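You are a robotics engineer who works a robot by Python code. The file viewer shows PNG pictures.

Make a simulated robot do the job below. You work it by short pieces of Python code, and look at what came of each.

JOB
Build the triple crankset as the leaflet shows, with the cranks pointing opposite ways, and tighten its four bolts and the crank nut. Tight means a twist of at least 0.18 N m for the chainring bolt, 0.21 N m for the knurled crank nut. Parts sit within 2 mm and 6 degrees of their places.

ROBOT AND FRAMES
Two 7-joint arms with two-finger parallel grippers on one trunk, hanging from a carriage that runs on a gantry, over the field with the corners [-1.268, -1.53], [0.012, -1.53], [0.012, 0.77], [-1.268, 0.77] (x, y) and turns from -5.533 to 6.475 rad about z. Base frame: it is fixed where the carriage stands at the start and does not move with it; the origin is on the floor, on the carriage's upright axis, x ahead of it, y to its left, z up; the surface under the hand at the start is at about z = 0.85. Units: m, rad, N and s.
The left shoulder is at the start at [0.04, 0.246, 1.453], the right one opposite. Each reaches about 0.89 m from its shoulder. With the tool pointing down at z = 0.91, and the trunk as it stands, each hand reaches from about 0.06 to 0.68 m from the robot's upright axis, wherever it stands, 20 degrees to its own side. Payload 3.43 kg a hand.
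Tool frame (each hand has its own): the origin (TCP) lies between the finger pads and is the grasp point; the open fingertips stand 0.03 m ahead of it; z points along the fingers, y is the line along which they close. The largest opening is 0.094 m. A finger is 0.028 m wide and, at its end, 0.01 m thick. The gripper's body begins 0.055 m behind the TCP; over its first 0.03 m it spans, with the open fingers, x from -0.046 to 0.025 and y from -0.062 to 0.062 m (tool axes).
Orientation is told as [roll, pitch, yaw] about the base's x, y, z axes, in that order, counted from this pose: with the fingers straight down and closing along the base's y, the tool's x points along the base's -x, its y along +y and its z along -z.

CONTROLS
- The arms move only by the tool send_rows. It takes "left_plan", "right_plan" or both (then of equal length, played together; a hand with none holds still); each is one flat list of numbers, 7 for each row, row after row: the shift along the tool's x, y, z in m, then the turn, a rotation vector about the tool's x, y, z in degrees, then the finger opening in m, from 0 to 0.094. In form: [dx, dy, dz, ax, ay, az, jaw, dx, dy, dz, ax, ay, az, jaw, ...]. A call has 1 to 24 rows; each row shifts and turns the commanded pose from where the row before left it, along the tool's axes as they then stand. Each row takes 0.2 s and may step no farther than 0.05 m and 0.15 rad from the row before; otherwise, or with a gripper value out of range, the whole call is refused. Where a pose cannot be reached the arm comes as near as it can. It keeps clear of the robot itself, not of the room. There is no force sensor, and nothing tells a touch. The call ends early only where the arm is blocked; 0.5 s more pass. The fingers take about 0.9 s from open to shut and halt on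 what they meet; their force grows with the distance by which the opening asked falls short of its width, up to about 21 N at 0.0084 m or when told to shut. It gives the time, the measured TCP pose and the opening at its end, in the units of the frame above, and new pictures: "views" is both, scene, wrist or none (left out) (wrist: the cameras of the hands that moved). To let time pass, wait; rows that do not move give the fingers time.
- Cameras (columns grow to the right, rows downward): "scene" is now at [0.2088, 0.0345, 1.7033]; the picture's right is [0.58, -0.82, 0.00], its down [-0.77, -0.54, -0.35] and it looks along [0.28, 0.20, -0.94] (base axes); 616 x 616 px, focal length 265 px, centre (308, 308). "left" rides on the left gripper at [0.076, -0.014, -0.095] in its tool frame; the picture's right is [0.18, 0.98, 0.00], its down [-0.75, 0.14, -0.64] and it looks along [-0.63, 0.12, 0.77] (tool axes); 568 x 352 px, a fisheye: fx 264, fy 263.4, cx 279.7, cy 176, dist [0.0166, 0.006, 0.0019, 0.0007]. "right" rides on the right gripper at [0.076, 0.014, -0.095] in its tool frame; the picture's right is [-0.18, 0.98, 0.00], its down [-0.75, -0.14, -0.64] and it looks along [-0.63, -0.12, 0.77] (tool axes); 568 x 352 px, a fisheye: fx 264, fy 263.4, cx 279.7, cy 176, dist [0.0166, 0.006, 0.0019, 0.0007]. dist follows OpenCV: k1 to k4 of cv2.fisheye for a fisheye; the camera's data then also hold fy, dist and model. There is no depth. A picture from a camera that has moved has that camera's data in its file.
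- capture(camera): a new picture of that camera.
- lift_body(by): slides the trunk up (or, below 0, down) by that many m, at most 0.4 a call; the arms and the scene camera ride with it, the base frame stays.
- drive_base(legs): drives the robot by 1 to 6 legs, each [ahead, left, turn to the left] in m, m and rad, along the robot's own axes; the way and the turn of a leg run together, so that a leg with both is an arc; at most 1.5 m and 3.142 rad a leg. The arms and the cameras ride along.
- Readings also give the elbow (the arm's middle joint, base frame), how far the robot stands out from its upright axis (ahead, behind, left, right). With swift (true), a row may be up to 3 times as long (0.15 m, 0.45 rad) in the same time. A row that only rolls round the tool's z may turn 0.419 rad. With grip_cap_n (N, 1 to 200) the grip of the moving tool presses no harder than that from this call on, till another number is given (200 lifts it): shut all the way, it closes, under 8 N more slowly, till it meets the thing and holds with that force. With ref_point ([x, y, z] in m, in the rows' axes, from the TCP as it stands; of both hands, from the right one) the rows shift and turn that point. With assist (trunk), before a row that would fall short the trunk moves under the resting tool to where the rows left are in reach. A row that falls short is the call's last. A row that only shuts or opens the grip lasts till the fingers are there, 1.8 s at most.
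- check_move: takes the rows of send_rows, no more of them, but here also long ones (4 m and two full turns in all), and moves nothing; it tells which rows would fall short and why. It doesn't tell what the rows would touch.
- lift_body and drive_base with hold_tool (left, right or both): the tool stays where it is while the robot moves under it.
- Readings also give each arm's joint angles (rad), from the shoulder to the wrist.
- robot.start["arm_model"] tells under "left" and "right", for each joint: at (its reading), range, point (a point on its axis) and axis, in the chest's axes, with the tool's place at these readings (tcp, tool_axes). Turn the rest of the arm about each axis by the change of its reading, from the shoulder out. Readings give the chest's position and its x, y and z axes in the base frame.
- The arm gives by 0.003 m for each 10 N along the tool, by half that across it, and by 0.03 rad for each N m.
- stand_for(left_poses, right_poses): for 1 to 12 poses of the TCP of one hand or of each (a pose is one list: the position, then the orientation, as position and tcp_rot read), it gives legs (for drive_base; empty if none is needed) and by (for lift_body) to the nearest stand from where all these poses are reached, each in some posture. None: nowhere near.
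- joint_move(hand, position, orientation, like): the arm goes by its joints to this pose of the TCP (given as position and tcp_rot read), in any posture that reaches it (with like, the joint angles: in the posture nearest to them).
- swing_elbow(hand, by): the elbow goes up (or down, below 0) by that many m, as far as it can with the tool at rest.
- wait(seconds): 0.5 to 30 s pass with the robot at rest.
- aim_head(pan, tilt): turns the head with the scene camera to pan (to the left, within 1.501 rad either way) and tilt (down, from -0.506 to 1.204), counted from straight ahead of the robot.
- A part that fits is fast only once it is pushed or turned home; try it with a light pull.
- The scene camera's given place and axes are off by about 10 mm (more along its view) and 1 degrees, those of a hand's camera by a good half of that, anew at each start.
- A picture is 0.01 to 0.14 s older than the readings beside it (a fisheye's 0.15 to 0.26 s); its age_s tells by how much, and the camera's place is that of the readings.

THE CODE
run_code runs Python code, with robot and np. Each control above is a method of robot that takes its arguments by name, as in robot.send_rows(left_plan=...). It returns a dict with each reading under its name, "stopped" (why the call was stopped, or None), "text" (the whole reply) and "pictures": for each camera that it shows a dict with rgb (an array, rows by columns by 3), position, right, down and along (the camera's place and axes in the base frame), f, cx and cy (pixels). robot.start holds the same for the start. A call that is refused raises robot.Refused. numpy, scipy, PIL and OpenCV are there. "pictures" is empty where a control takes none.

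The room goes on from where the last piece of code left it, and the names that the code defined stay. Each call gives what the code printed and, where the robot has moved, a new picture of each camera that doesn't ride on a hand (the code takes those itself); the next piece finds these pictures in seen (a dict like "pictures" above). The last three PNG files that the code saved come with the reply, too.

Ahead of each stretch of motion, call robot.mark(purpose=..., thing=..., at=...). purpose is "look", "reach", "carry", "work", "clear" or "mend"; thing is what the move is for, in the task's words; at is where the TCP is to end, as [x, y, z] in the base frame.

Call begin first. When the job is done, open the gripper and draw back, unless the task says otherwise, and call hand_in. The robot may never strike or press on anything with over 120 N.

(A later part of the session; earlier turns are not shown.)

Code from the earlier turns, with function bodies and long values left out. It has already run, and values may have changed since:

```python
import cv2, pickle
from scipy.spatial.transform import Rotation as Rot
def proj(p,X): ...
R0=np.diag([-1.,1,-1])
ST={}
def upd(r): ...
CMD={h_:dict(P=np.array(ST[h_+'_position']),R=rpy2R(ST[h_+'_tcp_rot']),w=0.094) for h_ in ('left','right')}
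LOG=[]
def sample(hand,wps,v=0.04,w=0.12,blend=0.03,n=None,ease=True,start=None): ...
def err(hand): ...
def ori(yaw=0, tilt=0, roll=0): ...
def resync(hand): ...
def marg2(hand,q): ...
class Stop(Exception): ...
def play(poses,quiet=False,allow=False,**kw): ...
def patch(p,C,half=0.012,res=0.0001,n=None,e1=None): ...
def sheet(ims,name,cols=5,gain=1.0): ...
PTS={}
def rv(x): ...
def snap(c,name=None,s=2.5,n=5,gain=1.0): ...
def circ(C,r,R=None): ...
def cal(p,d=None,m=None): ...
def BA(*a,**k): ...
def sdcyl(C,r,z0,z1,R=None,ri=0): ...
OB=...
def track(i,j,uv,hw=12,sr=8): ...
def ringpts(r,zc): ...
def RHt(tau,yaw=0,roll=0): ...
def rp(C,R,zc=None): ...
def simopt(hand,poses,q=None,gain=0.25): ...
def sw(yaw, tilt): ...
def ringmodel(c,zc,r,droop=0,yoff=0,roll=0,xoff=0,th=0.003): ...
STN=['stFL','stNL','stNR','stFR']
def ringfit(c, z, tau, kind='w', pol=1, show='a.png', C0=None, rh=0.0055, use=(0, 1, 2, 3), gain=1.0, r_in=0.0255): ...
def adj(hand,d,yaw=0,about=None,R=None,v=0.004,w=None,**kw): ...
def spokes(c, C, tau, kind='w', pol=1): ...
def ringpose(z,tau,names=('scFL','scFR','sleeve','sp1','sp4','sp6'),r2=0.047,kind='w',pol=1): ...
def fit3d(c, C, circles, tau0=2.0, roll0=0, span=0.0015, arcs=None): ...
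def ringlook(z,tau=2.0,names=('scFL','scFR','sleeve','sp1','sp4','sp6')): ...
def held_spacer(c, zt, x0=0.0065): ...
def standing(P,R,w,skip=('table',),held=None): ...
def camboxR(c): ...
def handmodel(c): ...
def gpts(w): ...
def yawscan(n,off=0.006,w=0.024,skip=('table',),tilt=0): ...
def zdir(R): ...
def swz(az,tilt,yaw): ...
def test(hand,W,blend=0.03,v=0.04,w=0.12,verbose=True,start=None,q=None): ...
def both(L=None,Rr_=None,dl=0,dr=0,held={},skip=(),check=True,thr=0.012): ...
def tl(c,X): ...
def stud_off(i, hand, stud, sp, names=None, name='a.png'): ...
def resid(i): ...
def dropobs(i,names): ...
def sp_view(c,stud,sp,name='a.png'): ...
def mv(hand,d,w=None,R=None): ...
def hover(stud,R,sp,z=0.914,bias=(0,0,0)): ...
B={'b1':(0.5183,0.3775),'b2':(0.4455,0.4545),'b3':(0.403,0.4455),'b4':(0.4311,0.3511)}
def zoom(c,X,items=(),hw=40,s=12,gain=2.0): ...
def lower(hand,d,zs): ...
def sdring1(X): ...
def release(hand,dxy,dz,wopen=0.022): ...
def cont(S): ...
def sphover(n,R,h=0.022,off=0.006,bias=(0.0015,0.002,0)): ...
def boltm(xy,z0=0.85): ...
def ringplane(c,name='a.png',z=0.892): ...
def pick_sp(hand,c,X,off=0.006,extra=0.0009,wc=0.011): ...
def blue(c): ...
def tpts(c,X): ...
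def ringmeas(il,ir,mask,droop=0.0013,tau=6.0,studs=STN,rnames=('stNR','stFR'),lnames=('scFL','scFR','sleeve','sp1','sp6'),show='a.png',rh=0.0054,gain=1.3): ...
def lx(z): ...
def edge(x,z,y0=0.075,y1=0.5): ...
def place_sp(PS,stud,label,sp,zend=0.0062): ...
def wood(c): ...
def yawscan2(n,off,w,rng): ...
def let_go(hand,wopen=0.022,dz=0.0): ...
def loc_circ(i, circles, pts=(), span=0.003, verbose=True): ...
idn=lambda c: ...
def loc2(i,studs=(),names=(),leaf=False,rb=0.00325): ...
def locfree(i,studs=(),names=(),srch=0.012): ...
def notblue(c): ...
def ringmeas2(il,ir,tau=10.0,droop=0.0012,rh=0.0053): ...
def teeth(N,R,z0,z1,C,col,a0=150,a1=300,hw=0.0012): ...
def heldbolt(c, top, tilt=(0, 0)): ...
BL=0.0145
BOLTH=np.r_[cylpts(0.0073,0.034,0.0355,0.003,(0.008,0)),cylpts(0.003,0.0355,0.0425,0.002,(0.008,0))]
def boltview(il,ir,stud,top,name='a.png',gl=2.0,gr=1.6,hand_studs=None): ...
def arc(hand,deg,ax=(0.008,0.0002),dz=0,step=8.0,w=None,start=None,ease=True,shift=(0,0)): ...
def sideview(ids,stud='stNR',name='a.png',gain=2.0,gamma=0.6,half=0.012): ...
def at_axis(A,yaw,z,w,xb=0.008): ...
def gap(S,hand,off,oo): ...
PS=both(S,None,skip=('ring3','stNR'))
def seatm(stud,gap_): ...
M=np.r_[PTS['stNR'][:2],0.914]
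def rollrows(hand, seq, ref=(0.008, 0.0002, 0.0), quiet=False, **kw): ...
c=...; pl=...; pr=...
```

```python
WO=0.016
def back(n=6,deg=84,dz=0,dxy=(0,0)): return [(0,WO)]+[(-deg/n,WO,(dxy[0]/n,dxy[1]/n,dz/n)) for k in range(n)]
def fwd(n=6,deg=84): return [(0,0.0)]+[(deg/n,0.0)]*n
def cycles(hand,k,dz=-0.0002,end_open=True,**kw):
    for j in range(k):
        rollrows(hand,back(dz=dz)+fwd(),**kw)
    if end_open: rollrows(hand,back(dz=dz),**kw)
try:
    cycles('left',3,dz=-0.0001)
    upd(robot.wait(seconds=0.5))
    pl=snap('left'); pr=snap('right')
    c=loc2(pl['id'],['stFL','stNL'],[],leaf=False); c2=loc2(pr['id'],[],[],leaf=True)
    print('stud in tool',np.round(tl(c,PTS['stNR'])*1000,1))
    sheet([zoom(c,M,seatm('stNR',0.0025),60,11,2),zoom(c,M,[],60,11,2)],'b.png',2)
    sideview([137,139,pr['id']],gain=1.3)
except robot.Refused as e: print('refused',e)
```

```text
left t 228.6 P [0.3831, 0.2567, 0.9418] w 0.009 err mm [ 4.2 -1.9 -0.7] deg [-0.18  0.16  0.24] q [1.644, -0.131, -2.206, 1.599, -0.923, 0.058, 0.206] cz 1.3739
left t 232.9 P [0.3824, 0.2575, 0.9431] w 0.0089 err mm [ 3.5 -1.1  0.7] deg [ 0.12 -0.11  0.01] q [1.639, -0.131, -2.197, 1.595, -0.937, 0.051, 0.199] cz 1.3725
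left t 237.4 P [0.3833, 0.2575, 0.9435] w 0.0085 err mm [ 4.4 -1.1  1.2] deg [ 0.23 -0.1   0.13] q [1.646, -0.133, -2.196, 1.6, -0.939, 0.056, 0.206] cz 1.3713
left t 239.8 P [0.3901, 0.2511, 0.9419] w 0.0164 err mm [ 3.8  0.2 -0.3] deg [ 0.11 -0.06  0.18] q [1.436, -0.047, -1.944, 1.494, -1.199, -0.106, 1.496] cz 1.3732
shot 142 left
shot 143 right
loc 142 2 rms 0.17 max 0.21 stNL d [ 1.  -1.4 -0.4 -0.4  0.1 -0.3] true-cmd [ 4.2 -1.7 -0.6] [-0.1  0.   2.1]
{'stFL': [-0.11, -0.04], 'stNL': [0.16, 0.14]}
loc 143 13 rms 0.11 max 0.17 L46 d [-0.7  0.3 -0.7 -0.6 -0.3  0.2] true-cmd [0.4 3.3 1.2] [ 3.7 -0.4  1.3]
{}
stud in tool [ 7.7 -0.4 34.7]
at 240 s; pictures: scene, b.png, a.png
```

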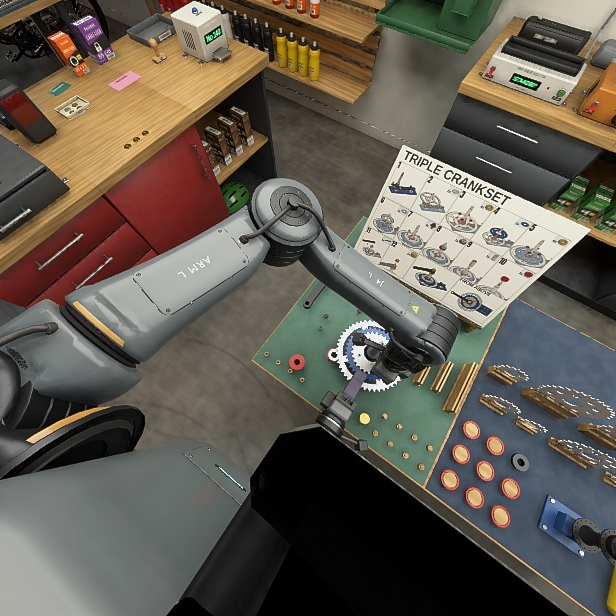

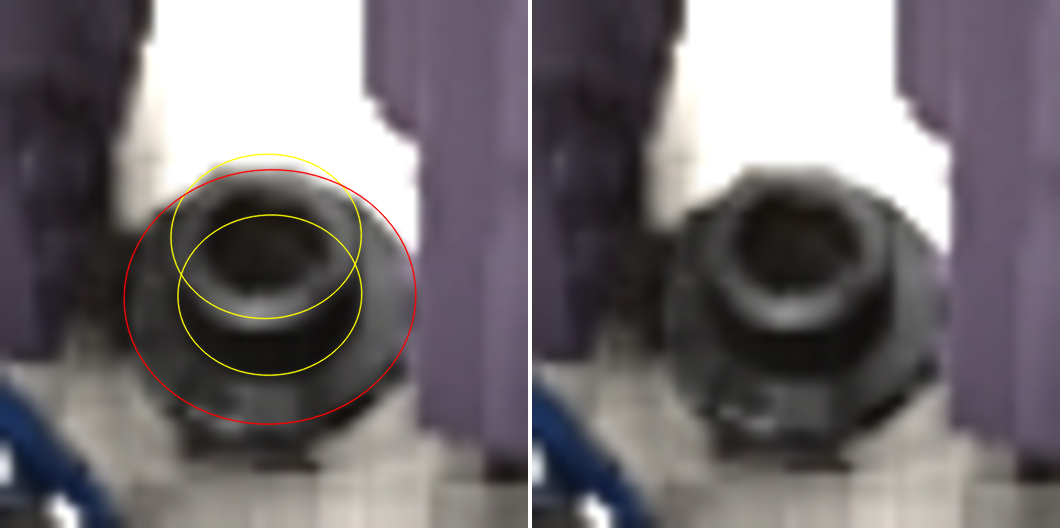

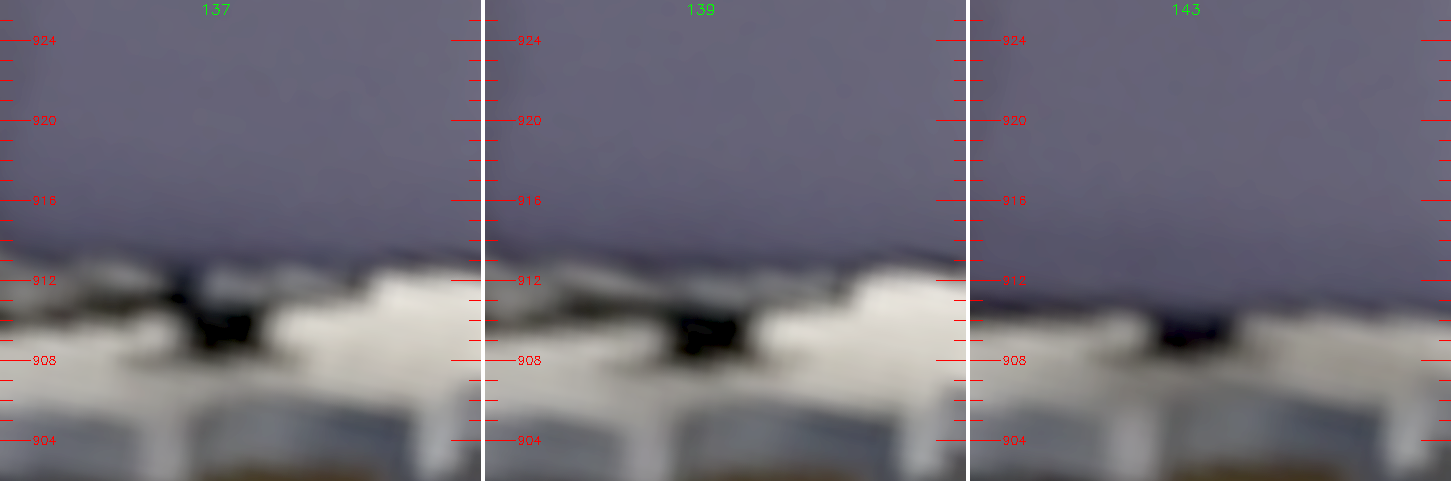

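```python
def headz(i,stud,z0=0.917,show=False):
    c=cal(i); C=np.r_[PTS[stud][:2],z0]
    im=patch(c,C,0.007,0.0001).astype(float).mean(2)
    t=np.arange(-0.007,0.00705,0.0001); U,V=np.meshgrid(t,t); best=None
    for a in np.arange(-20,21):
        for b in np.arange(-20,21):
            r=np.hypot(U-a*1e-4,V-b*1e-4); li=np.log(im+3); s=li[(r>0.0033)&(r<0.0043)].mean()-li[r<0.0026].mean() if (a%2==0 and b%2==0) else -9
            if best is None or s>best[0]: best=(s,a,b)
    X=C+best[1]*1e-4*np.array([0,-1.,0])+best[2]*1e-4*np.array([-1.,0,0]); ray=X-c['position']; h=ray[:2]/np.linalg.norm(ray[:2])
    s=((C-c['position'])[:2]@h)/np.linalg.norm(ray[:2]); Y=c['position']+ray*s
    print(i,'head top z %.4f'%Y[2],'side mm',np.round((Y-C)[:2]*1000,2),'score %.2f'%best[0]); return Y[2]
for i in (136,138,140,142): headz(i,'stNR')
ims=[]
for i in (136,138,140,142):
    im=patch(cal(i),np.r_[PTS['stNR'][:2],0.917],0.012,0.00006); im=(255*np.clip(im/255.*2.0,0,1)**0.7).astype(np.uint8); n=im.shape[0]//2
    cv2.circle(im,(n,n),int(4.6/0.06),(255,255,0),1); cv2.drawMarker(im,(n,n),(255,0,0),cv2.MARKER_CROSS,20,1); ims.append(im)
sheet(ims,'a.png',4)
```

```text
136 head top z 0.9186 side mm [0.2  0.05] score 1.28
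138 head top z 0.9195 side mm [-0.11 -0.03] score 0.92
140 head top z 0.9178 side mm [-0.18  0.54] score 0.94
142 head top z 0.9178 side mm [0.3  0.07] score 1.11
at 240 s; pictures: a.png
```

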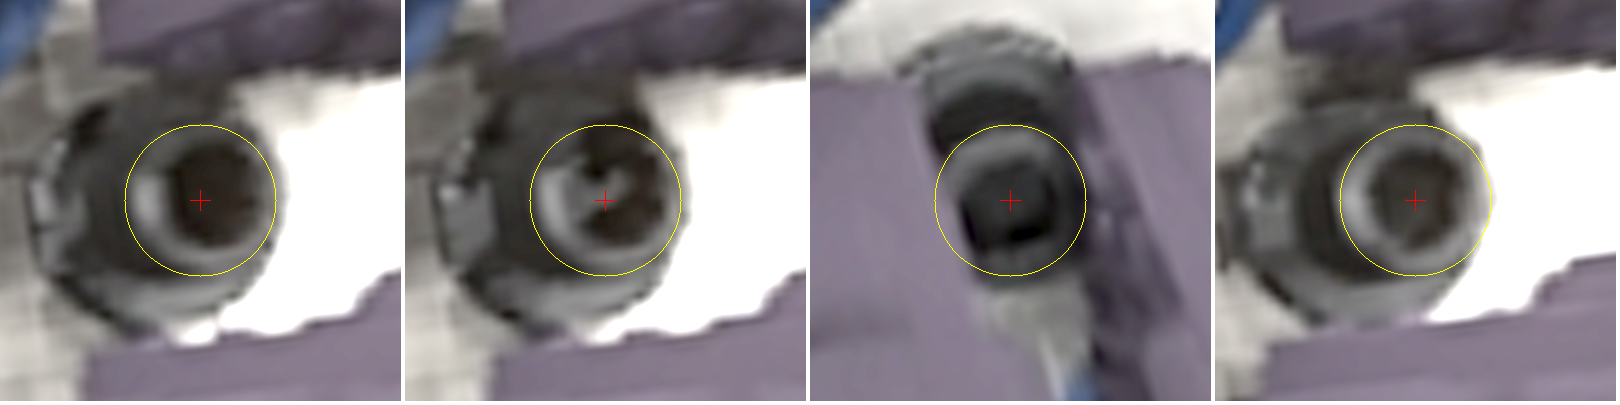

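```python
def look_bolt(hand,stud,gap_=0.0,side=False,prev=()):
    upd(robot.wait(seconds=0.5)); p=snap(hand)
    c=loc2(p['id'],[n for n in STN if n not in DONEB and n!=stud],[],leaf=False); print('stud in tool',np.round(tl(c,PTS[stud])*1000,1))
    ims=[]
    for i in list(prev)+[p['id']]:
        im=patch(cal(i),np.r_[PTS[stud][:2],0.9155],0.012,0.00006); im=(255*np.clip(im/255.*2.0,0,1)**0.7).astype(np.uint8); n=im.shape[0]//2
        cv2.circle(im,(n,n),int(4.6/0.06),(255,255,0),1); cv2.drawMarker(im,(n,n),(255,0,0),cv2.MARKER_CROSS,20,1); cv2.putText(im,str(i),(5,14),0,0.5,(0,255,0),1); ims.append(im)
    sheet(ims,'b.png',4); return p['id']
DONEB=[]
rollrows('left',fwd())
cycles('left',4,dz=-0.0002,end_open=False)
i=look_bolt('left','stNR',prev=[140])
pr=snap('right'); c2=loc2(pr['id'],[],[],leaf=True); sideview([135,141,pr['id']],gain=1.3)
```

```text
left t 243.0 P [0.3827, 0.258, 0.942] w 0.0092 err mm [ 3.8 -0.6 -0.2] deg [ 0.29 -0.04  0.07] q [1.637, -0.138, -2.204, 1.59, -0.932, 0.054, 0.204] cz 1.3753
left t 247.5 P [0.3825, 0.2582, 0.9419] w 0.0086 err mm [ 3.6 -0.4 -0.1] deg [-0.28 -0.19 -0.33] q [1.623, -0.119, -2.183, 1.597, -0.949, 0.033, 0.183] cz 1.375
left t 251.9 P [0.3801, 0.2585, 0.9411] w 0.0087 err mm [ 1.2 -0.1 -0.7] deg [ 0.17  0.01 -0.04] q [1.62, -0.12, -2.178, 1.59, -0.958, 0.038, 0.183] cz 1.3728
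left t 256.6 P [0.3822, 0.2571, 0.9437] w 0.009 err mm [ 3.3 -1.5  2.1] deg [ 0.29  0.01 -0.33] q [1.627, -0.127, -2.187, 1.588, -0.953, 0.047, 0.185] cz 1.3744
left t 261.1 P [0.3836, 0.2575, 0.9437] w 0.0081 err mm [ 4.7 -1.1  2.3] deg [ 0.06  0.   -0.22] q [1.625, -0.12, -2.18, 1.593, -0.956, 0.038, 0.185] cz 1.374
shot 144 left
loc 144 3 rms 0.10 max 0.15 stFR d [-0.7 -0.3 -0.5 -0.2  0.2 -0.5] true-cmd [ 3.5 -1.8  1.5] [ 1.8 -2.3 -4.8]
{'stFL': [0.05, -0.05], 'stNL': [0.03, -0.03], 'stFR': [-0.08, 0.13]}
stud in tool [ 8.   0.3 36. ]
shot 145 right
loc 145 14 rms 0.12 max 0.29 L42 d [-0.8  0.5 -0.6 -0.2 -0.8  0.4] true-cmd [0.8 3.4 1.3] [ 3.5 -0.5  1. ]
{}
at 262 s; pictures: scene, b.png, a.png
```

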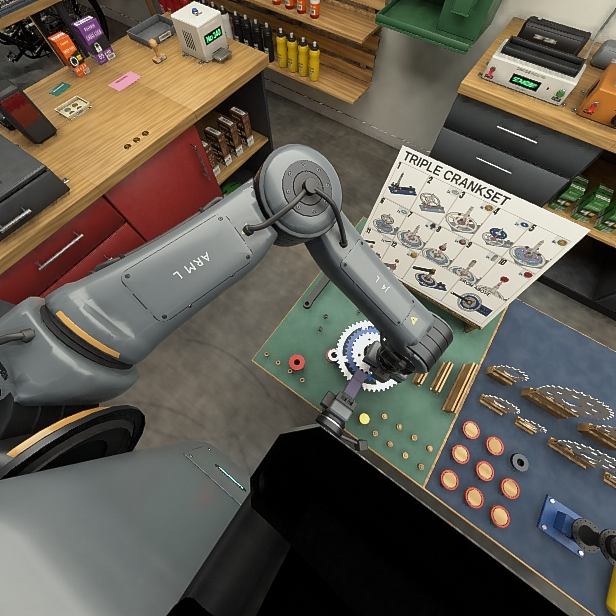

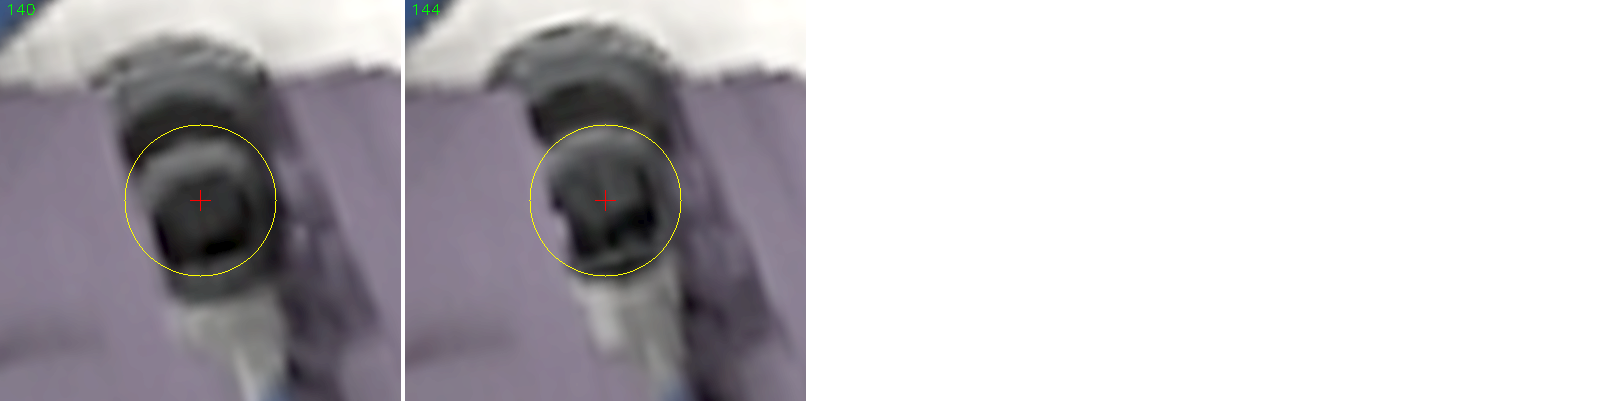

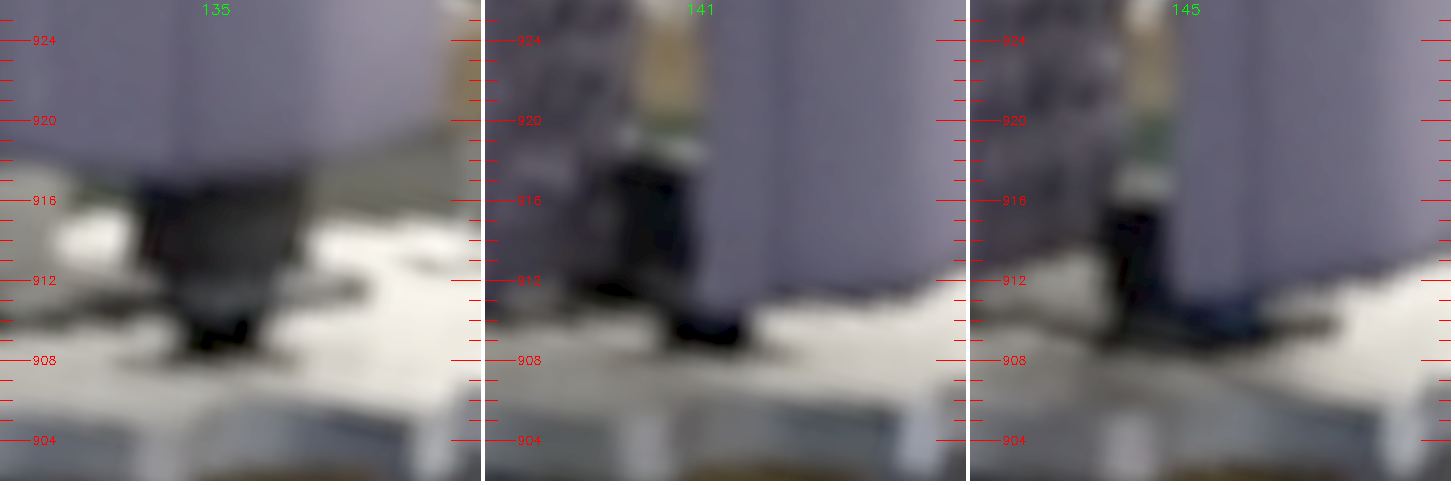

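```python
def headtop(i,stud='stNR',u0=-0.0035,u1=-0.0022):
    c=cal(i); C=np.r_[PTS[stud][:2],0.0]; v=C-c['position']; v[2]=0; v/=np.linalg.norm(v); e1=np.cross(v,[0,0,1.])
    zs=np.arange(0.913,0.920,0.00005); pr_=[]
    for u in np.linspace(u0,u1,5):
        uv=proj(c,C+u*e1+np.outer(zs,[0,0,1.])).astype(np.float32); pr_.append(cv2.remap(c['rgb'],uv[None,:,0],uv[None,:,1],cv2.INTER_CUBIC)[0].astype(float).mean(1))
    g=np.gradient(np.mean(pr_,0)); g=np.convolve(g,np.ones(9)/9,'same'); return zs[g.argmax()]
print([round(headtop(i),5) for i in (141,145)])
for k in range(2):
    cycles('left',1,dz=-0.0003,end_open=False)
    upd(robot.wait(seconds=0.5)) if k==1 else None
    pr=snap('right'); c2=loc2(pr['id'],[],[],leaf=True); print(round(headtop(pr['id']),5))
pl=snap('left'); c=loc2(pl['id'],['stFL','stNL','stFR'],[],leaf=False); print('stud in tool',np.round(tl(c,PTS['stNR'])*1000,1))
sideview([145,146,147],gain=1.3)
ims=[]
for i in (140,144,pl['id']):
    im=patch(cal(i),np.r_[PTS['stNR'][:2],0.9155],0.012,0.00006); im=(255*np.clip(im/255.*2.0,0,1)**0.7).astype(np.uint8); n=im.shape[0]//2
    cv2.circle(im,(n,n),int(4.6/0.06),(255,255,0),1); ims.append(im)
sheet(ims,'b.png',4)
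```

```text
[np.float64(0.9181), np.float64(0.916)]
left t 265.9 P [0.3836, 0.2577, 0.9425] w 0.0091 err mm [ 4.7 -0.9  1.4] deg [ 0.18 -0.16 -0.27] q [1.637, -0.133, -2.197, 1.593, -0.939, 0.049, 0.195] cz 1.3733
shot 146 right
loc 146 14 rms 0.10 max 0.23 L42 d [-0.7  0.4  0.5  0.5 -2.2 -0.1] true-cmd [0.9 2.9 2.3] [ 3.  -2.1  0.5]
{}
0.91565
left t 270.1 P [0.3823, 0.2571, 0.9447] w 0.009 err mm [ 3.4 -1.5  3.9] deg [ 0.24 -0.1   0.24] q [1.623, -0.124, -2.18, 1.59, -0.96, 0.04, 0.192] cz 1.3748
shot 147 right
loc 147 14 rms 0.15 max 0.34 L42 d [-0.9  0.6 -0.9 -0.1 -0.5  0.4] true-cmd [1.1 3.3 1.5] [ 3.6 -0.3  0.9]
{}
0.91565
shot 148 left
loc 148 3 rms 0.14 max 0.19 stFR d [ 0.1 -0.4 -1.2 -0.4  0.2 -0.7] true-cmd [ 3.  -1.8  1.9] [ 2.6 -5.1 -2.7]
{'stFL': [0.13, -0.06], 'stNL': [0.03, -0.06], 'stFR': [-0.16, 0.1]}
stud in tool [ 8.4  0.4 35.8]
at 271 s; pictures: scene, a.png, b.png
```

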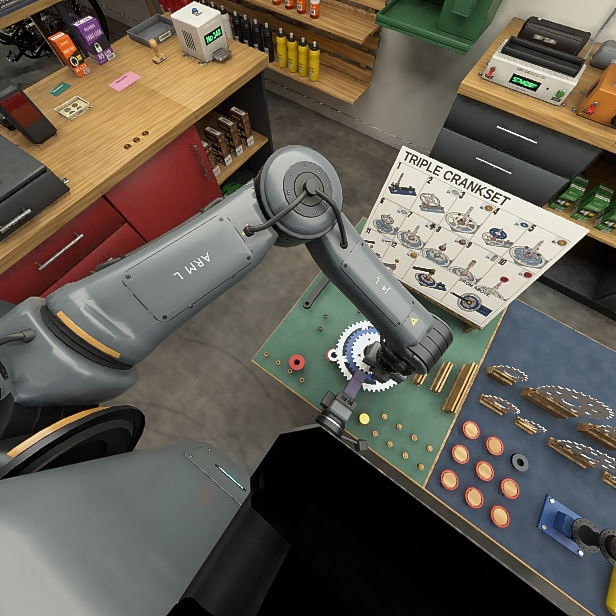

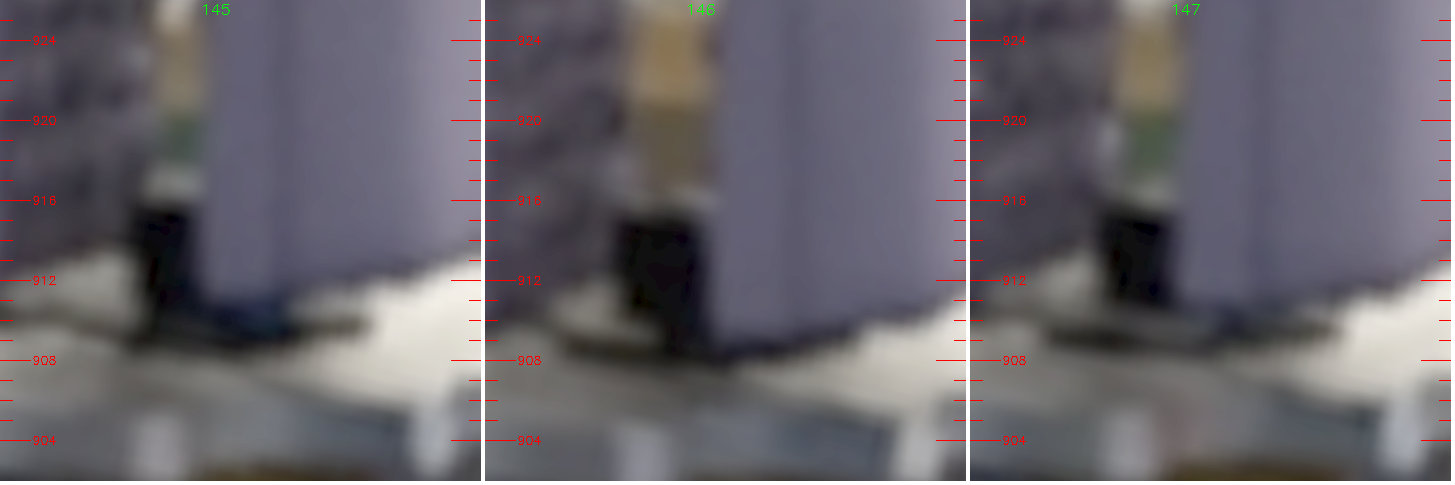

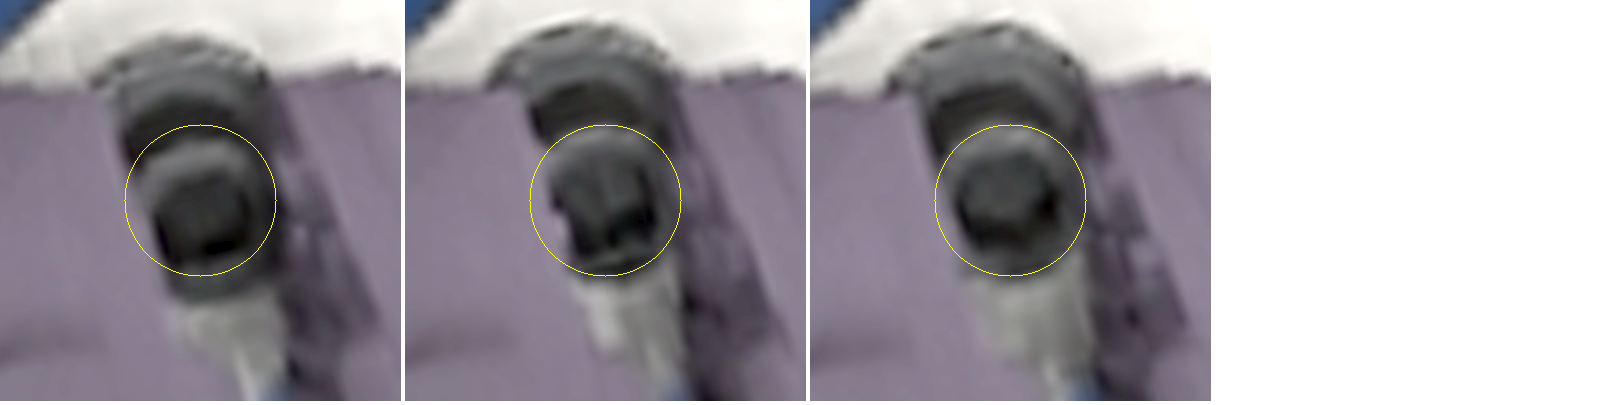

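```python
am=robot.start['arm_model']
for h in ('left','right'): print(h,[np.round(j['range'],2).tolist() for j in (am[h]['joints'] if 'joints' in am[h] else am[h])] if True else '')
def track(hand,A,yaws,q,z=0.943,gain=0.25):
    S=[at_axis(A,y,z,0.016) for y in yaws]; Q=simopt(hand,S,q,gain); return Q
qL=np.array(ST['left_joint angles'])
for nm,ys in (('stNL',np.arange(-177,-268,-6)),('stFL',np.arange(-177,-358,-6)),('stFL',np.arange(-177,88,6)),('stFR',np.arange(-177,-2,6))):
    Q=track('left',PTS[nm],ys,qL)
    print(nm)
    for y,q in list(zip(ys,Q))[-15::3]+[(ys[-1],Q[-1])]: print('  ',y,np.round(q,2),round(float(marg2('left',q).min()),2))
```

```text
Traceback (most recent call last):
  File "code215", line 2, in <module>
    for h in ('left','right'): print(h,[np.round(j['range'],2).tolist() for j in (am[h]['joints'] if 'joints' in am[h] else am[h])] if True else '')
                                                 ~^^^^^^^^^
TypeError: string indices must be integers, not 'str'
at 271 s; pictures: none, as the robot has not moved
```

```python
print(am['left'])
def track(hand,A,yaws,q,z=0.943,gain=0.25):
    S=[at_axis(A,y,z,0.016) for y in yaws]; Q=simopt(hand,S,q,gain); return Q
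qL=np.array(ST['left_joint angles'])
for nm,ys in (('stNL',np.arange(-177,-268,-6)),('stFL',np.arange(-177,-358,-6)),('stFL',np.arange(-177,88,6)),('stFR',np.arange(-177,-2,6))):
    Q=track('left',PTS[nm],ys,qL)
    print(nm)
    for y,q in list(zip(ys,Q))[-15::3]+[(ys[-1],Q[-1])]: print('  ',y,np.round(q,2),round(float(marg2('left',q).min()),2))
```

```text
{'at': [-0.83723, 2.24397, 0.47106, 1.67499, -1.0458, 0.37996, 2.20487], 'range': [[-1.15192, 2.96706], [-0.40143, 2.56563], [-2.56563, 2.56563], [0.03491, 2.51327], [-1.46608, 1.46608], [-2.00713, 2.00713], [-3.00197, 3.00197]], 'point': [[0.04, 0.1732, 0.0], [0.04, 0.2462, 0.0], [0.0871, 0.3256, 0.0424], [0.2238, 0.5022, 0.1282], [0.4695, 0.4229, 0.0081], [0.4867, 0.4463, -0.0645], [0.4867, 0.4463, -0.1195]], 'axis': [[0.0, -1.0, 0.0], [0.6696, 0.0, -0.7428], [-0.4631, -0.7819, -0.4174], [-0.2136, 0.5555, -0.8036], [-0.55, -0.7482, -0.371], [-0.8057, 0.5924, -0.0002], [-0.0002, 0.0, 1.0]], 'slides': [False, False, False, False, False, False, False], 'tcp': [0.4867, 0.4463, -0.2545], 'tool_axes': [[-1.0, -0.0001, -0.0002], [-0.0001, 1.0, 0.0], [0.0002, 0.0, -1.0]]}
stNL
   -183 [ 1.53  0.1  -2.05  1.71 -1.09 -0.11 -0.03] 0.28
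   -201 [ 1.53  0.11 -2.05  1.71 -1.09 -0.11 -0.35] 0.29
   -219 [ 1.53  0.11 -2.06  1.71 -1.09 -0.11 -0.67] 0.29
   -237 [ 1.53  0.12 -2.06  1.71 -1.09 -0.1  -0.99] 0.3
   -255 [ 1.53  0.12 -2.06  1.71 -1.09 -0.1  -1.31] 0.3
   -267 [ 1.52  0.13 -2.04  1.7  -1.1  -0.11 -1.53] 0.31
stFL
   -273 [ 1.5   0.11 -2.01  1.5  -1.12 -0.04 -1.79] 0.29
   -291 [ 1.51  0.11 -2.02  1.49 -1.11 -0.03 -2.11] 0.29
   -309 [ 1.51  0.1  -2.02  1.48 -1.11 -0.02 -2.43] 0.28
   -327 [ 1.52  0.09 -2.03  1.48 -1.1  -0.01 -2.74] 0.27
   -345 [ 1.52  0.08 -2.04  1.47 -1.1  -0.   -3.05] 0.26
   -357 [ 1.51  0.08 -2.03  1.46 -1.11 -0.01 -3.27] 0.26
stFL
   3 [ 1.52  0.08 -2.03  1.46 -1.1  -0.01  3.02] 0.26
   21 [ 1.51  0.09 -2.03  1.47 -1.11 -0.01  3.33] 0.27
   39 [ 1.51  0.1  -2.02  1.48 -1.11 -0.02  3.64] 0.28
   57 [ 1.5   0.1  -2.01  1.49 -1.12 -0.03  3.96] 0.28
   75 [ 1.5   0.11 -2.01  1.5  -1.12 -0.04  4.27] 0.29
   87 [ 1.51  0.11 -2.02  1.51 -1.11 -0.03  4.49] 0.29
stFR
   -87 [ 1.44 -0.07 -1.94  1.3  -1.19 -0.03  1.44] 0.11
   -69 [ 1.43 -0.07 -1.93  1.29 -1.2  -0.04  1.74] 0.11
   -51 [ 1.46 -0.08 -1.97  1.29 -1.17 -0.    2.07] 0.1
   -33 [ 1.45 -0.07 -1.96  1.29 -1.17 -0.01  2.37] 0.11
   -15 [ 1.45 -0.06 -1.95  1.29 -1.18 -0.02  2.68] 0.12
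   -3 [ 1.45 -0.06 -1.96  1.29 -1.17 -0.01  2.89] 0.12
at 271 s; pictures: none, as the robot has not moved
```

```python
print(B)
DONEB=['stNR']
c=CMD['left']; print(c['P'],np.degrees(Rot.from_matrix(c['R']@R0.T).as_rotvec()))
ims=[]
for i in (134,140,148):
    cc=cal(i); ims.append(zoom(cc,[*B['b3'][:2],0.86],boltm(B['b3'][:2]),50,9,1.8))
sheet(ims,'a.png',3)
EL=np.array([0.0028,-0.0013,-0.0005])
b=np.array(B['b3'][:2]); H=at_axis(b-EL[:2],-183,0.903,0.016)
W=[(c['P']+[0,0,0.012],None,0.016),((0.366,0.268,0.982),ori(-180),0.016),((0.366,0.345,0.985),ori(-183),0.016),(H[0]+[-0.002,-0.008,0.045],H[1],0.016),H]
S=[(c['P'],c['R'],0.016)]; S+=sample('left',W,v=0.035,start=cont(S))
PS=both(S,None,skip=('ring3','stNR')); test('left',W);
```

```text
{'b1': (0.5183, 0.3775), 'b2': (0.4466, 0.4534), 'b3': (0.4047, 0.4449), 'b4': (0.4318, 0.3507)}
[0.3789 0.2586 0.9408] [  -0.   -0. -177.]
left 10 rows; near: {'spindle': (0.0071, 'rail', 1), 'hub': (0.0084, 'tip', 1), 'thread': (0.01, 'housing', 1), 'ring2': (0.0108, 'tip', 1), 'square': (0.0086, 'rail', 1), 'hand': (0.0098, 'tip', 2), 'b3': (0.008, 'tip', 10)}
every row is in reach
q 8 end [ 1.65  0.32 -2.39  1.84 -0.78 -0.12 -0.19] minmarg 0.17 at 7 maxstep 0.14 J7 [-0.19  0.21]
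o 8 end [ 1.43  0.48 -2.07  1.81 -1.05 -0.24 -0.33] minmarg 0.32 at 2 maxstep 0.14 J7 [-0.33  0.13]
o.1 8 end [ 1.44  0.48 -2.07  1.81 -1.04 -0.24 -0.33] minmarg 0.31 at 2 maxstep 0.13 J7 [-0.33  0.18]
at 271 s; pictures: scene, a.png
```

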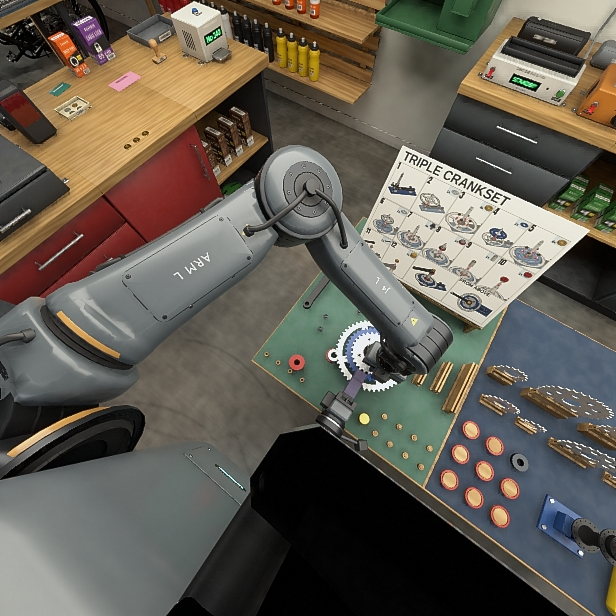

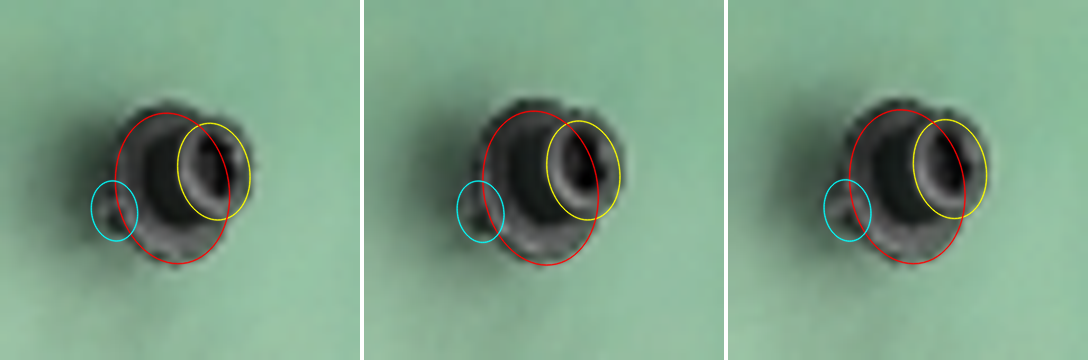

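```python
c=CMD['left']
S=[(c['P'],c['R'],0.016),(c['P']+[0,0,0.008],c['R'],0.016)]
W=[(c['P']+[-0.002,0,0.025],None,0.016),((0.368,0.270,0.985),ori(-180),0.016),((0.368,0.345,0.987),ori(-183),0.016),(H[0]+[-0.002,-0.008,0.045],H[1],0.016),H]
S+=sample('left',W,v=0.03,start=cont(S))
PS=both(S,None,skip=('ring3','stNR'))
OB['bNR']=sdcyl(PTS['stNR'],0.0047,0.908,0.9157)
robot.mark(purpose='reach',thing='chainring bolt',at=[float(x) for x in H[0]])
play(PS)
upd(robot.wait(seconds=0.5))
pl=snap('left','l.png',gain=1.3)
c=loc2(pl['id'],[],[],leaf=True)
sheet([zoom(c,[*b,0.86],boltm(b),60,11,1.8),zoom(c,[*b,0.86],[],60,11,1.8)],'a.png',2)
print(np.round(tl(c,[*b,0.865])*1000,1))
```

```text
left 12 rows; near: {'spindle': (0.0071, 'rail', 1), 'hub': (0.0084, 'tip', 1), 'thread': (0.01, 'housing', 1), 'ring2': (0.0108, 'tip', 1), 'square': (0.0086, 'rail', 2), 'hand': (0.0107, 'tip', 3), 'b3': (0.008, 'tip', 12)}
every row is in reach
left t 273.9 P [0.3993, 0.4445, 0.9058] w 0.0156 err mm [ 5.4 -2.3  2.8] deg [ 0.11 -0.01 -0.01] q [1.524, 0.415, -2.194, 1.798, -0.951, -0.175, -0.288] cz 1.375
shot 149 left
no features
{}
[ 6.2 -0.3 41.2]
at 274 s; pictures: scene, l.png, a.png
```

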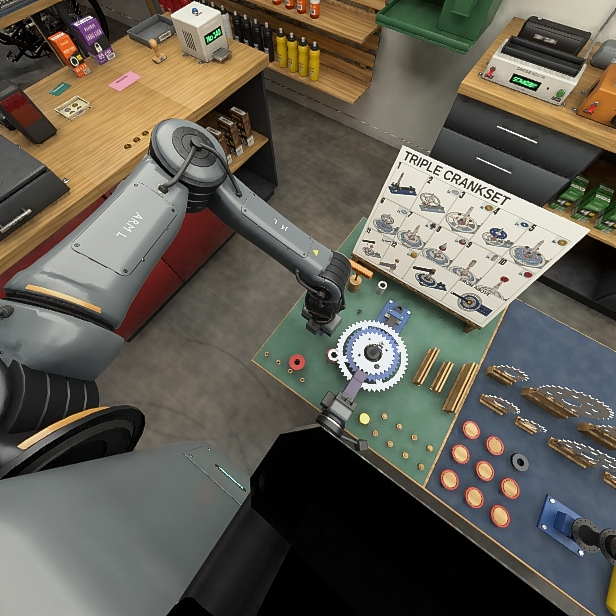

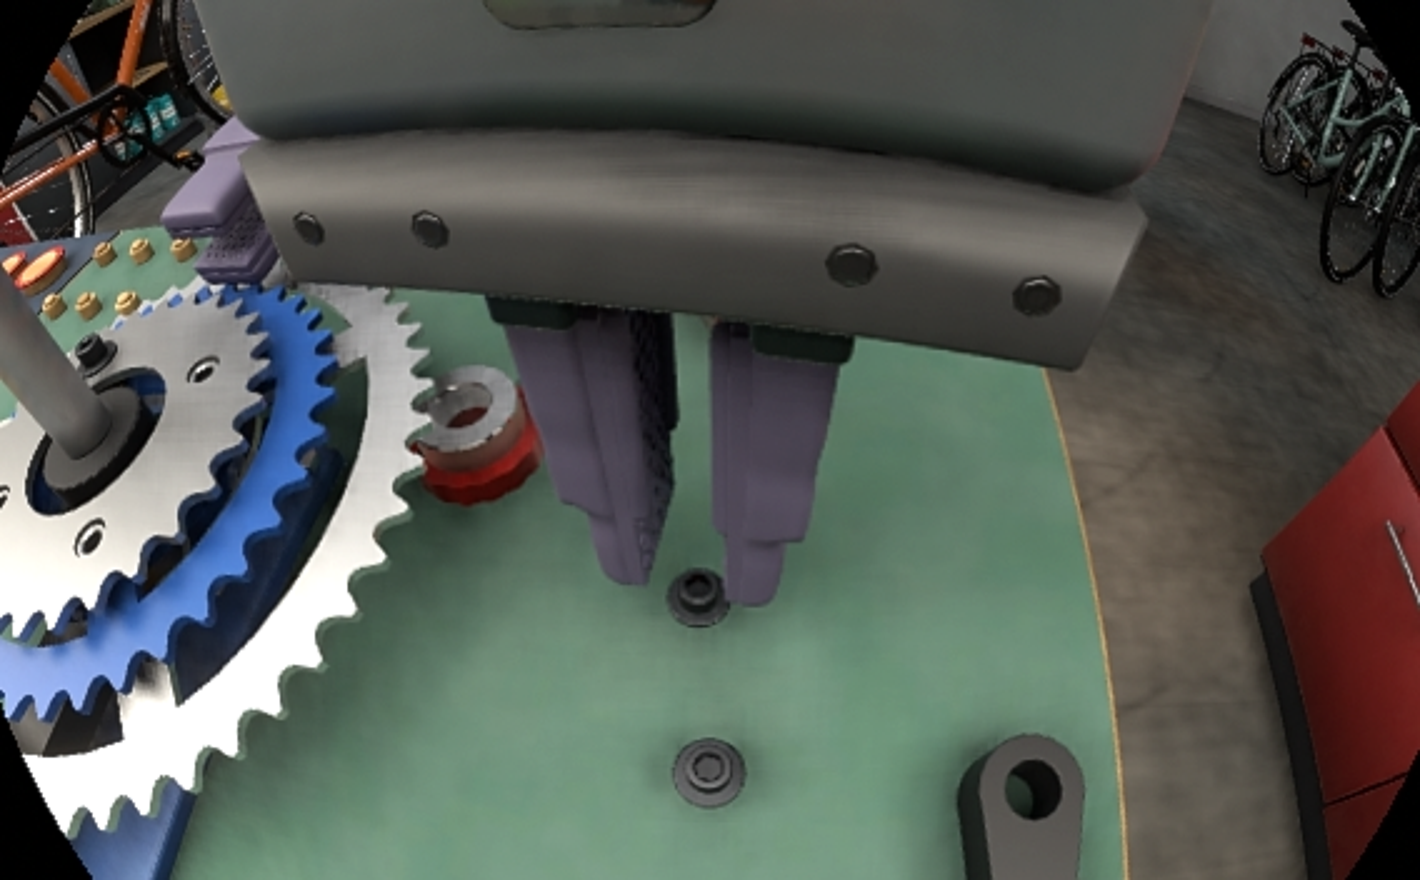

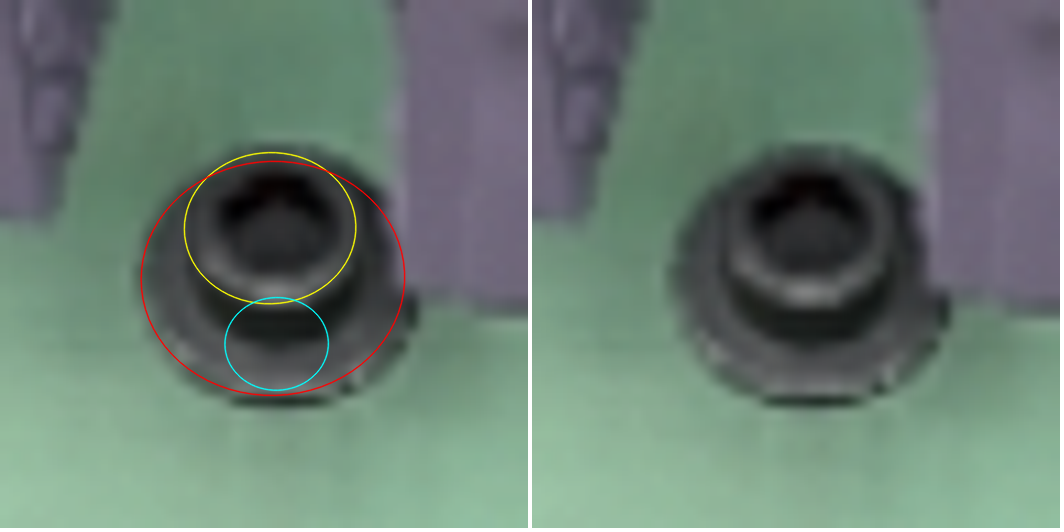

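```python
c=loc2(149,['stFL','stNL'],['cupS'],leaf=False); print(np.round(tl(c,[*b,0.865])*1000,1))
play({'left':lower('left',(-0.0005,0.0),(-0.005,-0.010,-0.013))})
upd(robot.wait(seconds=0.5))
pl=snap('left')
c=loc2(pl['id'],['stFL','stNL'],['cupS'],leaf=False)
sheet([zoom(c,[*b,0.86],boltm(b),60,11,1.8),zoom(c,[*b,0.86],[],60,11,1.8),zoom(c,[*B['b2'],0.86],boltm(B['b2']),60,11,1.8)],'a.png',3)
print(np.round(tl(c,[*b,0.865])*1000,1))
```

```text
loc 149 3 rms 0.79 max 1.34 cupS d [-1.2 -0.3 -1.2  0.5 -0.1 -0.7] true-cmd [ 3.5 -2.3  2. ] [ 1.9  2.3 -0.3]
{'stFL': [-0.23, 0.08], 'stNL': [-0.06, 0.04], 'cupS': [1.2, -0.61]}
[ 7.3 -0.7 40. ]
left t 275.4 P [0.3981, 0.4456, 0.8927] w 0.0156 err mm [ 4.7 -1.2  2.7] deg [ 0.11 -0.01 -0.01] q [1.496, 0.408, -2.203, 1.775, -0.932, -0.19, -0.3] cz 1.3737
shot 150 left
loc 150 3 rms 0.35 max 0.53 cupS d [-1.7 -0.4 -1.   0.2 -0.6 -1.3] true-cmd [ 1.7 -2.4  1.8] [ 2.5  2.6 -1.3]
{'stFL': [-0.22, 0.15], 'stNL': [-0.06, 0.07], 'cupS': [0.4, -0.35]}
[ 9.6 -1.  26.8]
at 276 s; pictures: scene, a.png
```

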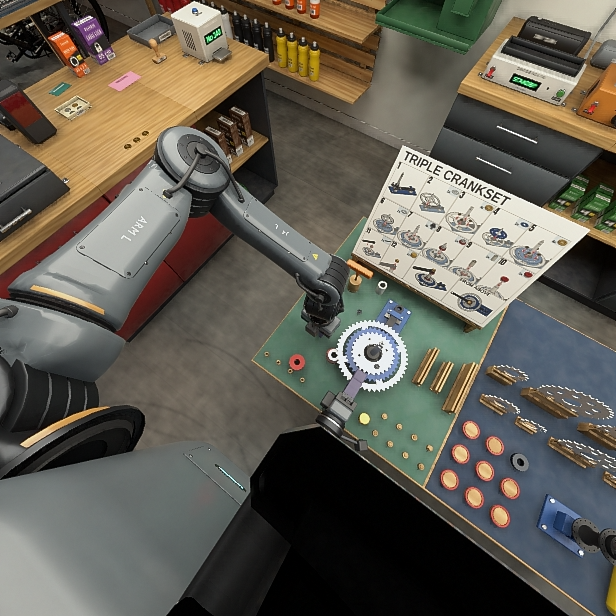

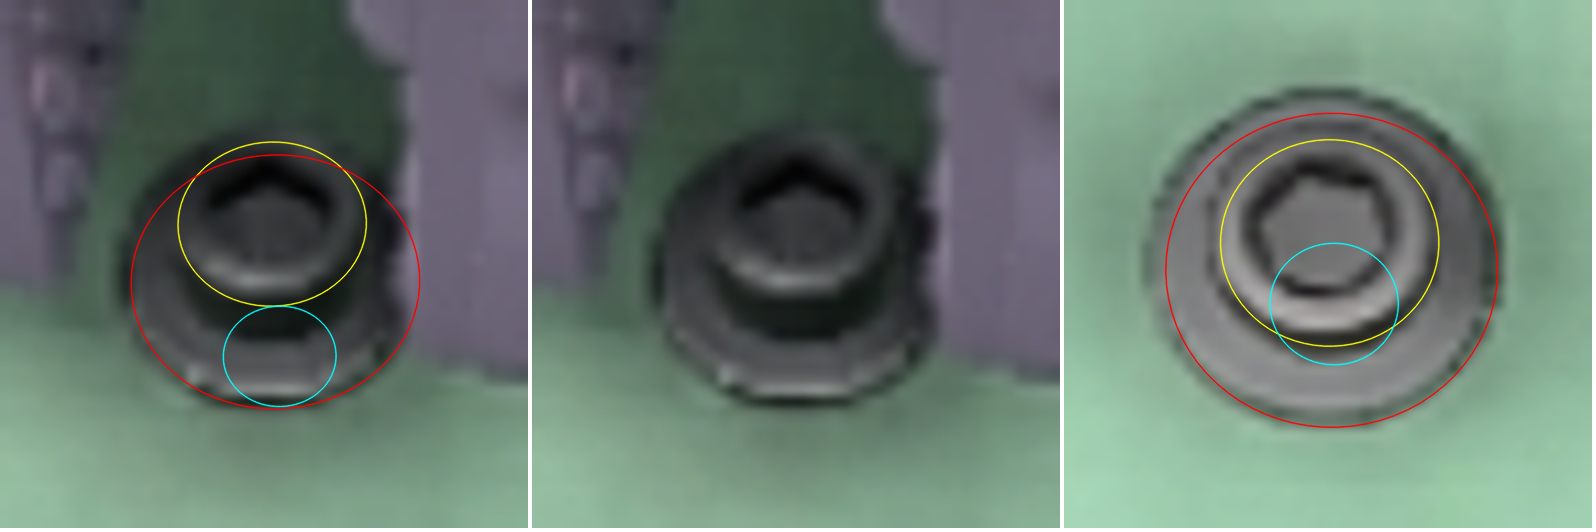

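```python
S=lower('left',(0.0006,0.0005),(-0.0021,)); S+=[S[-1]]+[(S[-1][0],S[-1][1],0.0)]
play({'left':S})
upd(robot.wait(seconds=0.5))
pl=snap('left')
c=loc2(pl['id'],['stFL','stNL'],['cupS'],leaf=False)
T=tl(c,[*b,0.865]); print(np.round(T*1000,1))
BT=np.array([0.0085,0.0002,T[2]])
sheet([zoom(c,[*b,0.86],heldbolt(c,BT),60,11,2.2),zoom(c,[*b,0.86],[],60,11,2.2)],'a.png',3)
```

```text
left t 277.0 P [0.3964, 0.446, 0.89] w 0.0091 err mm [ 2.4 -1.3  2.1] deg [ 0.11 -0.01 -0.01] q [1.492, 0.407, -2.204, 1.77, -0.93, -0.192, -0.304] cz 1.3737
shot 151 left
loc 151 3 rms 0.41 max 0.51 cupS d [-0.3 -1.2 -0.5 -0.2 -0.8 -0.6] true-cmd [ 1.6 -2.8  1.9] [ 1.8  0.7 -0.5]
{'stFL': [-0.32, 0.36], 'stNL': [0.13, 0.01], 'cupS': [0.22, -0.46]}
[ 9.1 -0.8 24.8]
at 278 s; pictures: scene, a.png
```

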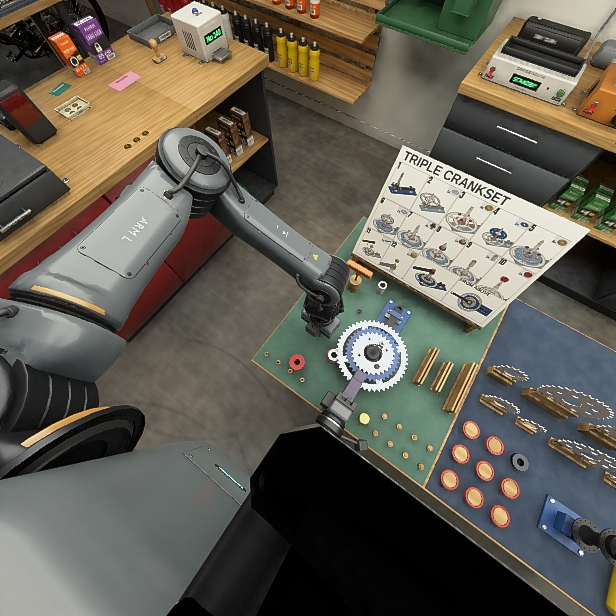

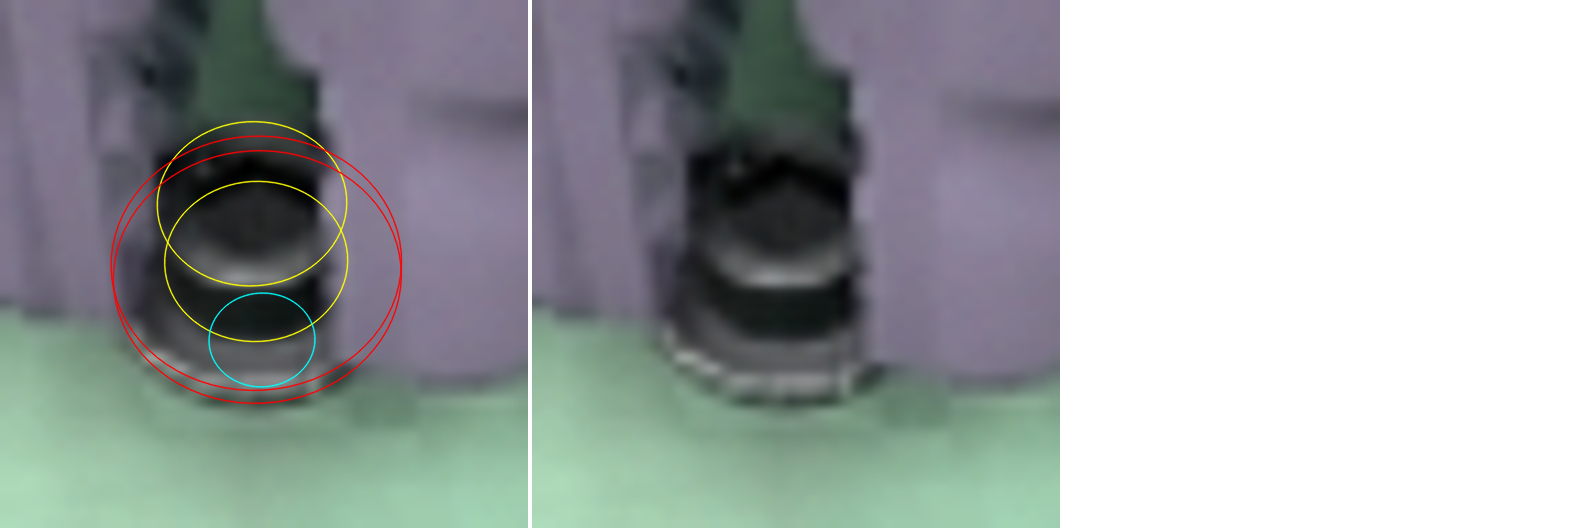

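```python
def boltpts(BT_):
    return BOLTH-np.array([0.008,0,0.028])+BT_
del OB['b3']
EL=np.array([0.0030,-0.0018,0.001])
H=at_axis(PTS['stNL'][:2]-EL[:2],-184,0.907+0.004+BL+BT[2]-EL[2],0.0,BT[0])
c=CMD['left']
W=[(c['P']+[0,0,0.035],None,0),((0.376,0.385,0.968),H[1],0),(H[0]+[-0.004,0.006,0.014],H[1],0),H]
S=sample('left',W,v=0.028)
PS=both(S,None,held={'left':boltpts(BT)},skip=('table','stNL'))
gap(S[-3:],'left',EL,np.array([0.0005,0.0035,0.0009]))
S2=[at_axis(PTS['stNL'][:2]-EL[:2],y,0.9395,0.016,BT[0]) for y in range(-184,-269,-6)]; gap(S2,'left',EL,np.array([0.0005,0.0035,0.0009]))
print([ (y,round(standing(s[0]+EL,s[1],0.016,skip=('table','ring3','stNL','ring2','hub'))[0]*1000,1)) for y,s in zip(range(-184,-269,-6),S2)])
```

```text
left 8 rows; near: {'ring3': (0.002, 'held', 8), 'hand': (0.016, 'tip', 8), 'square': (0.0089, 'rail', 8), 'thread': (0.0112, 'rail', 8), 'ring2': (0.01, 'held', 8)}
every row is in reach
hand gap 13.1 obstacle gap 5.9
hand gap 9.4 obstacle gap 4.1
[(-184, np.float64(4.8)), (-190, np.float64(6.7)), (-196, np.float64(8.7)), (-202, np.float64(10.4)), (-208, np.float64(11.6)), (-214, np.float64(12.6)), (-220, np.float64(12.9)), (-226, np.float64(13.2)), (-232, np.float64(12.9)), (-238, np.float64(12.3)), (-244, np.float64(11.2)), (-250, np.float64(9.8)), (-256, np.float64(8.2)), (-262, np.float64(6.1)), (-268, np.float64(4.1))]
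at 278 s; pictures: scene
```

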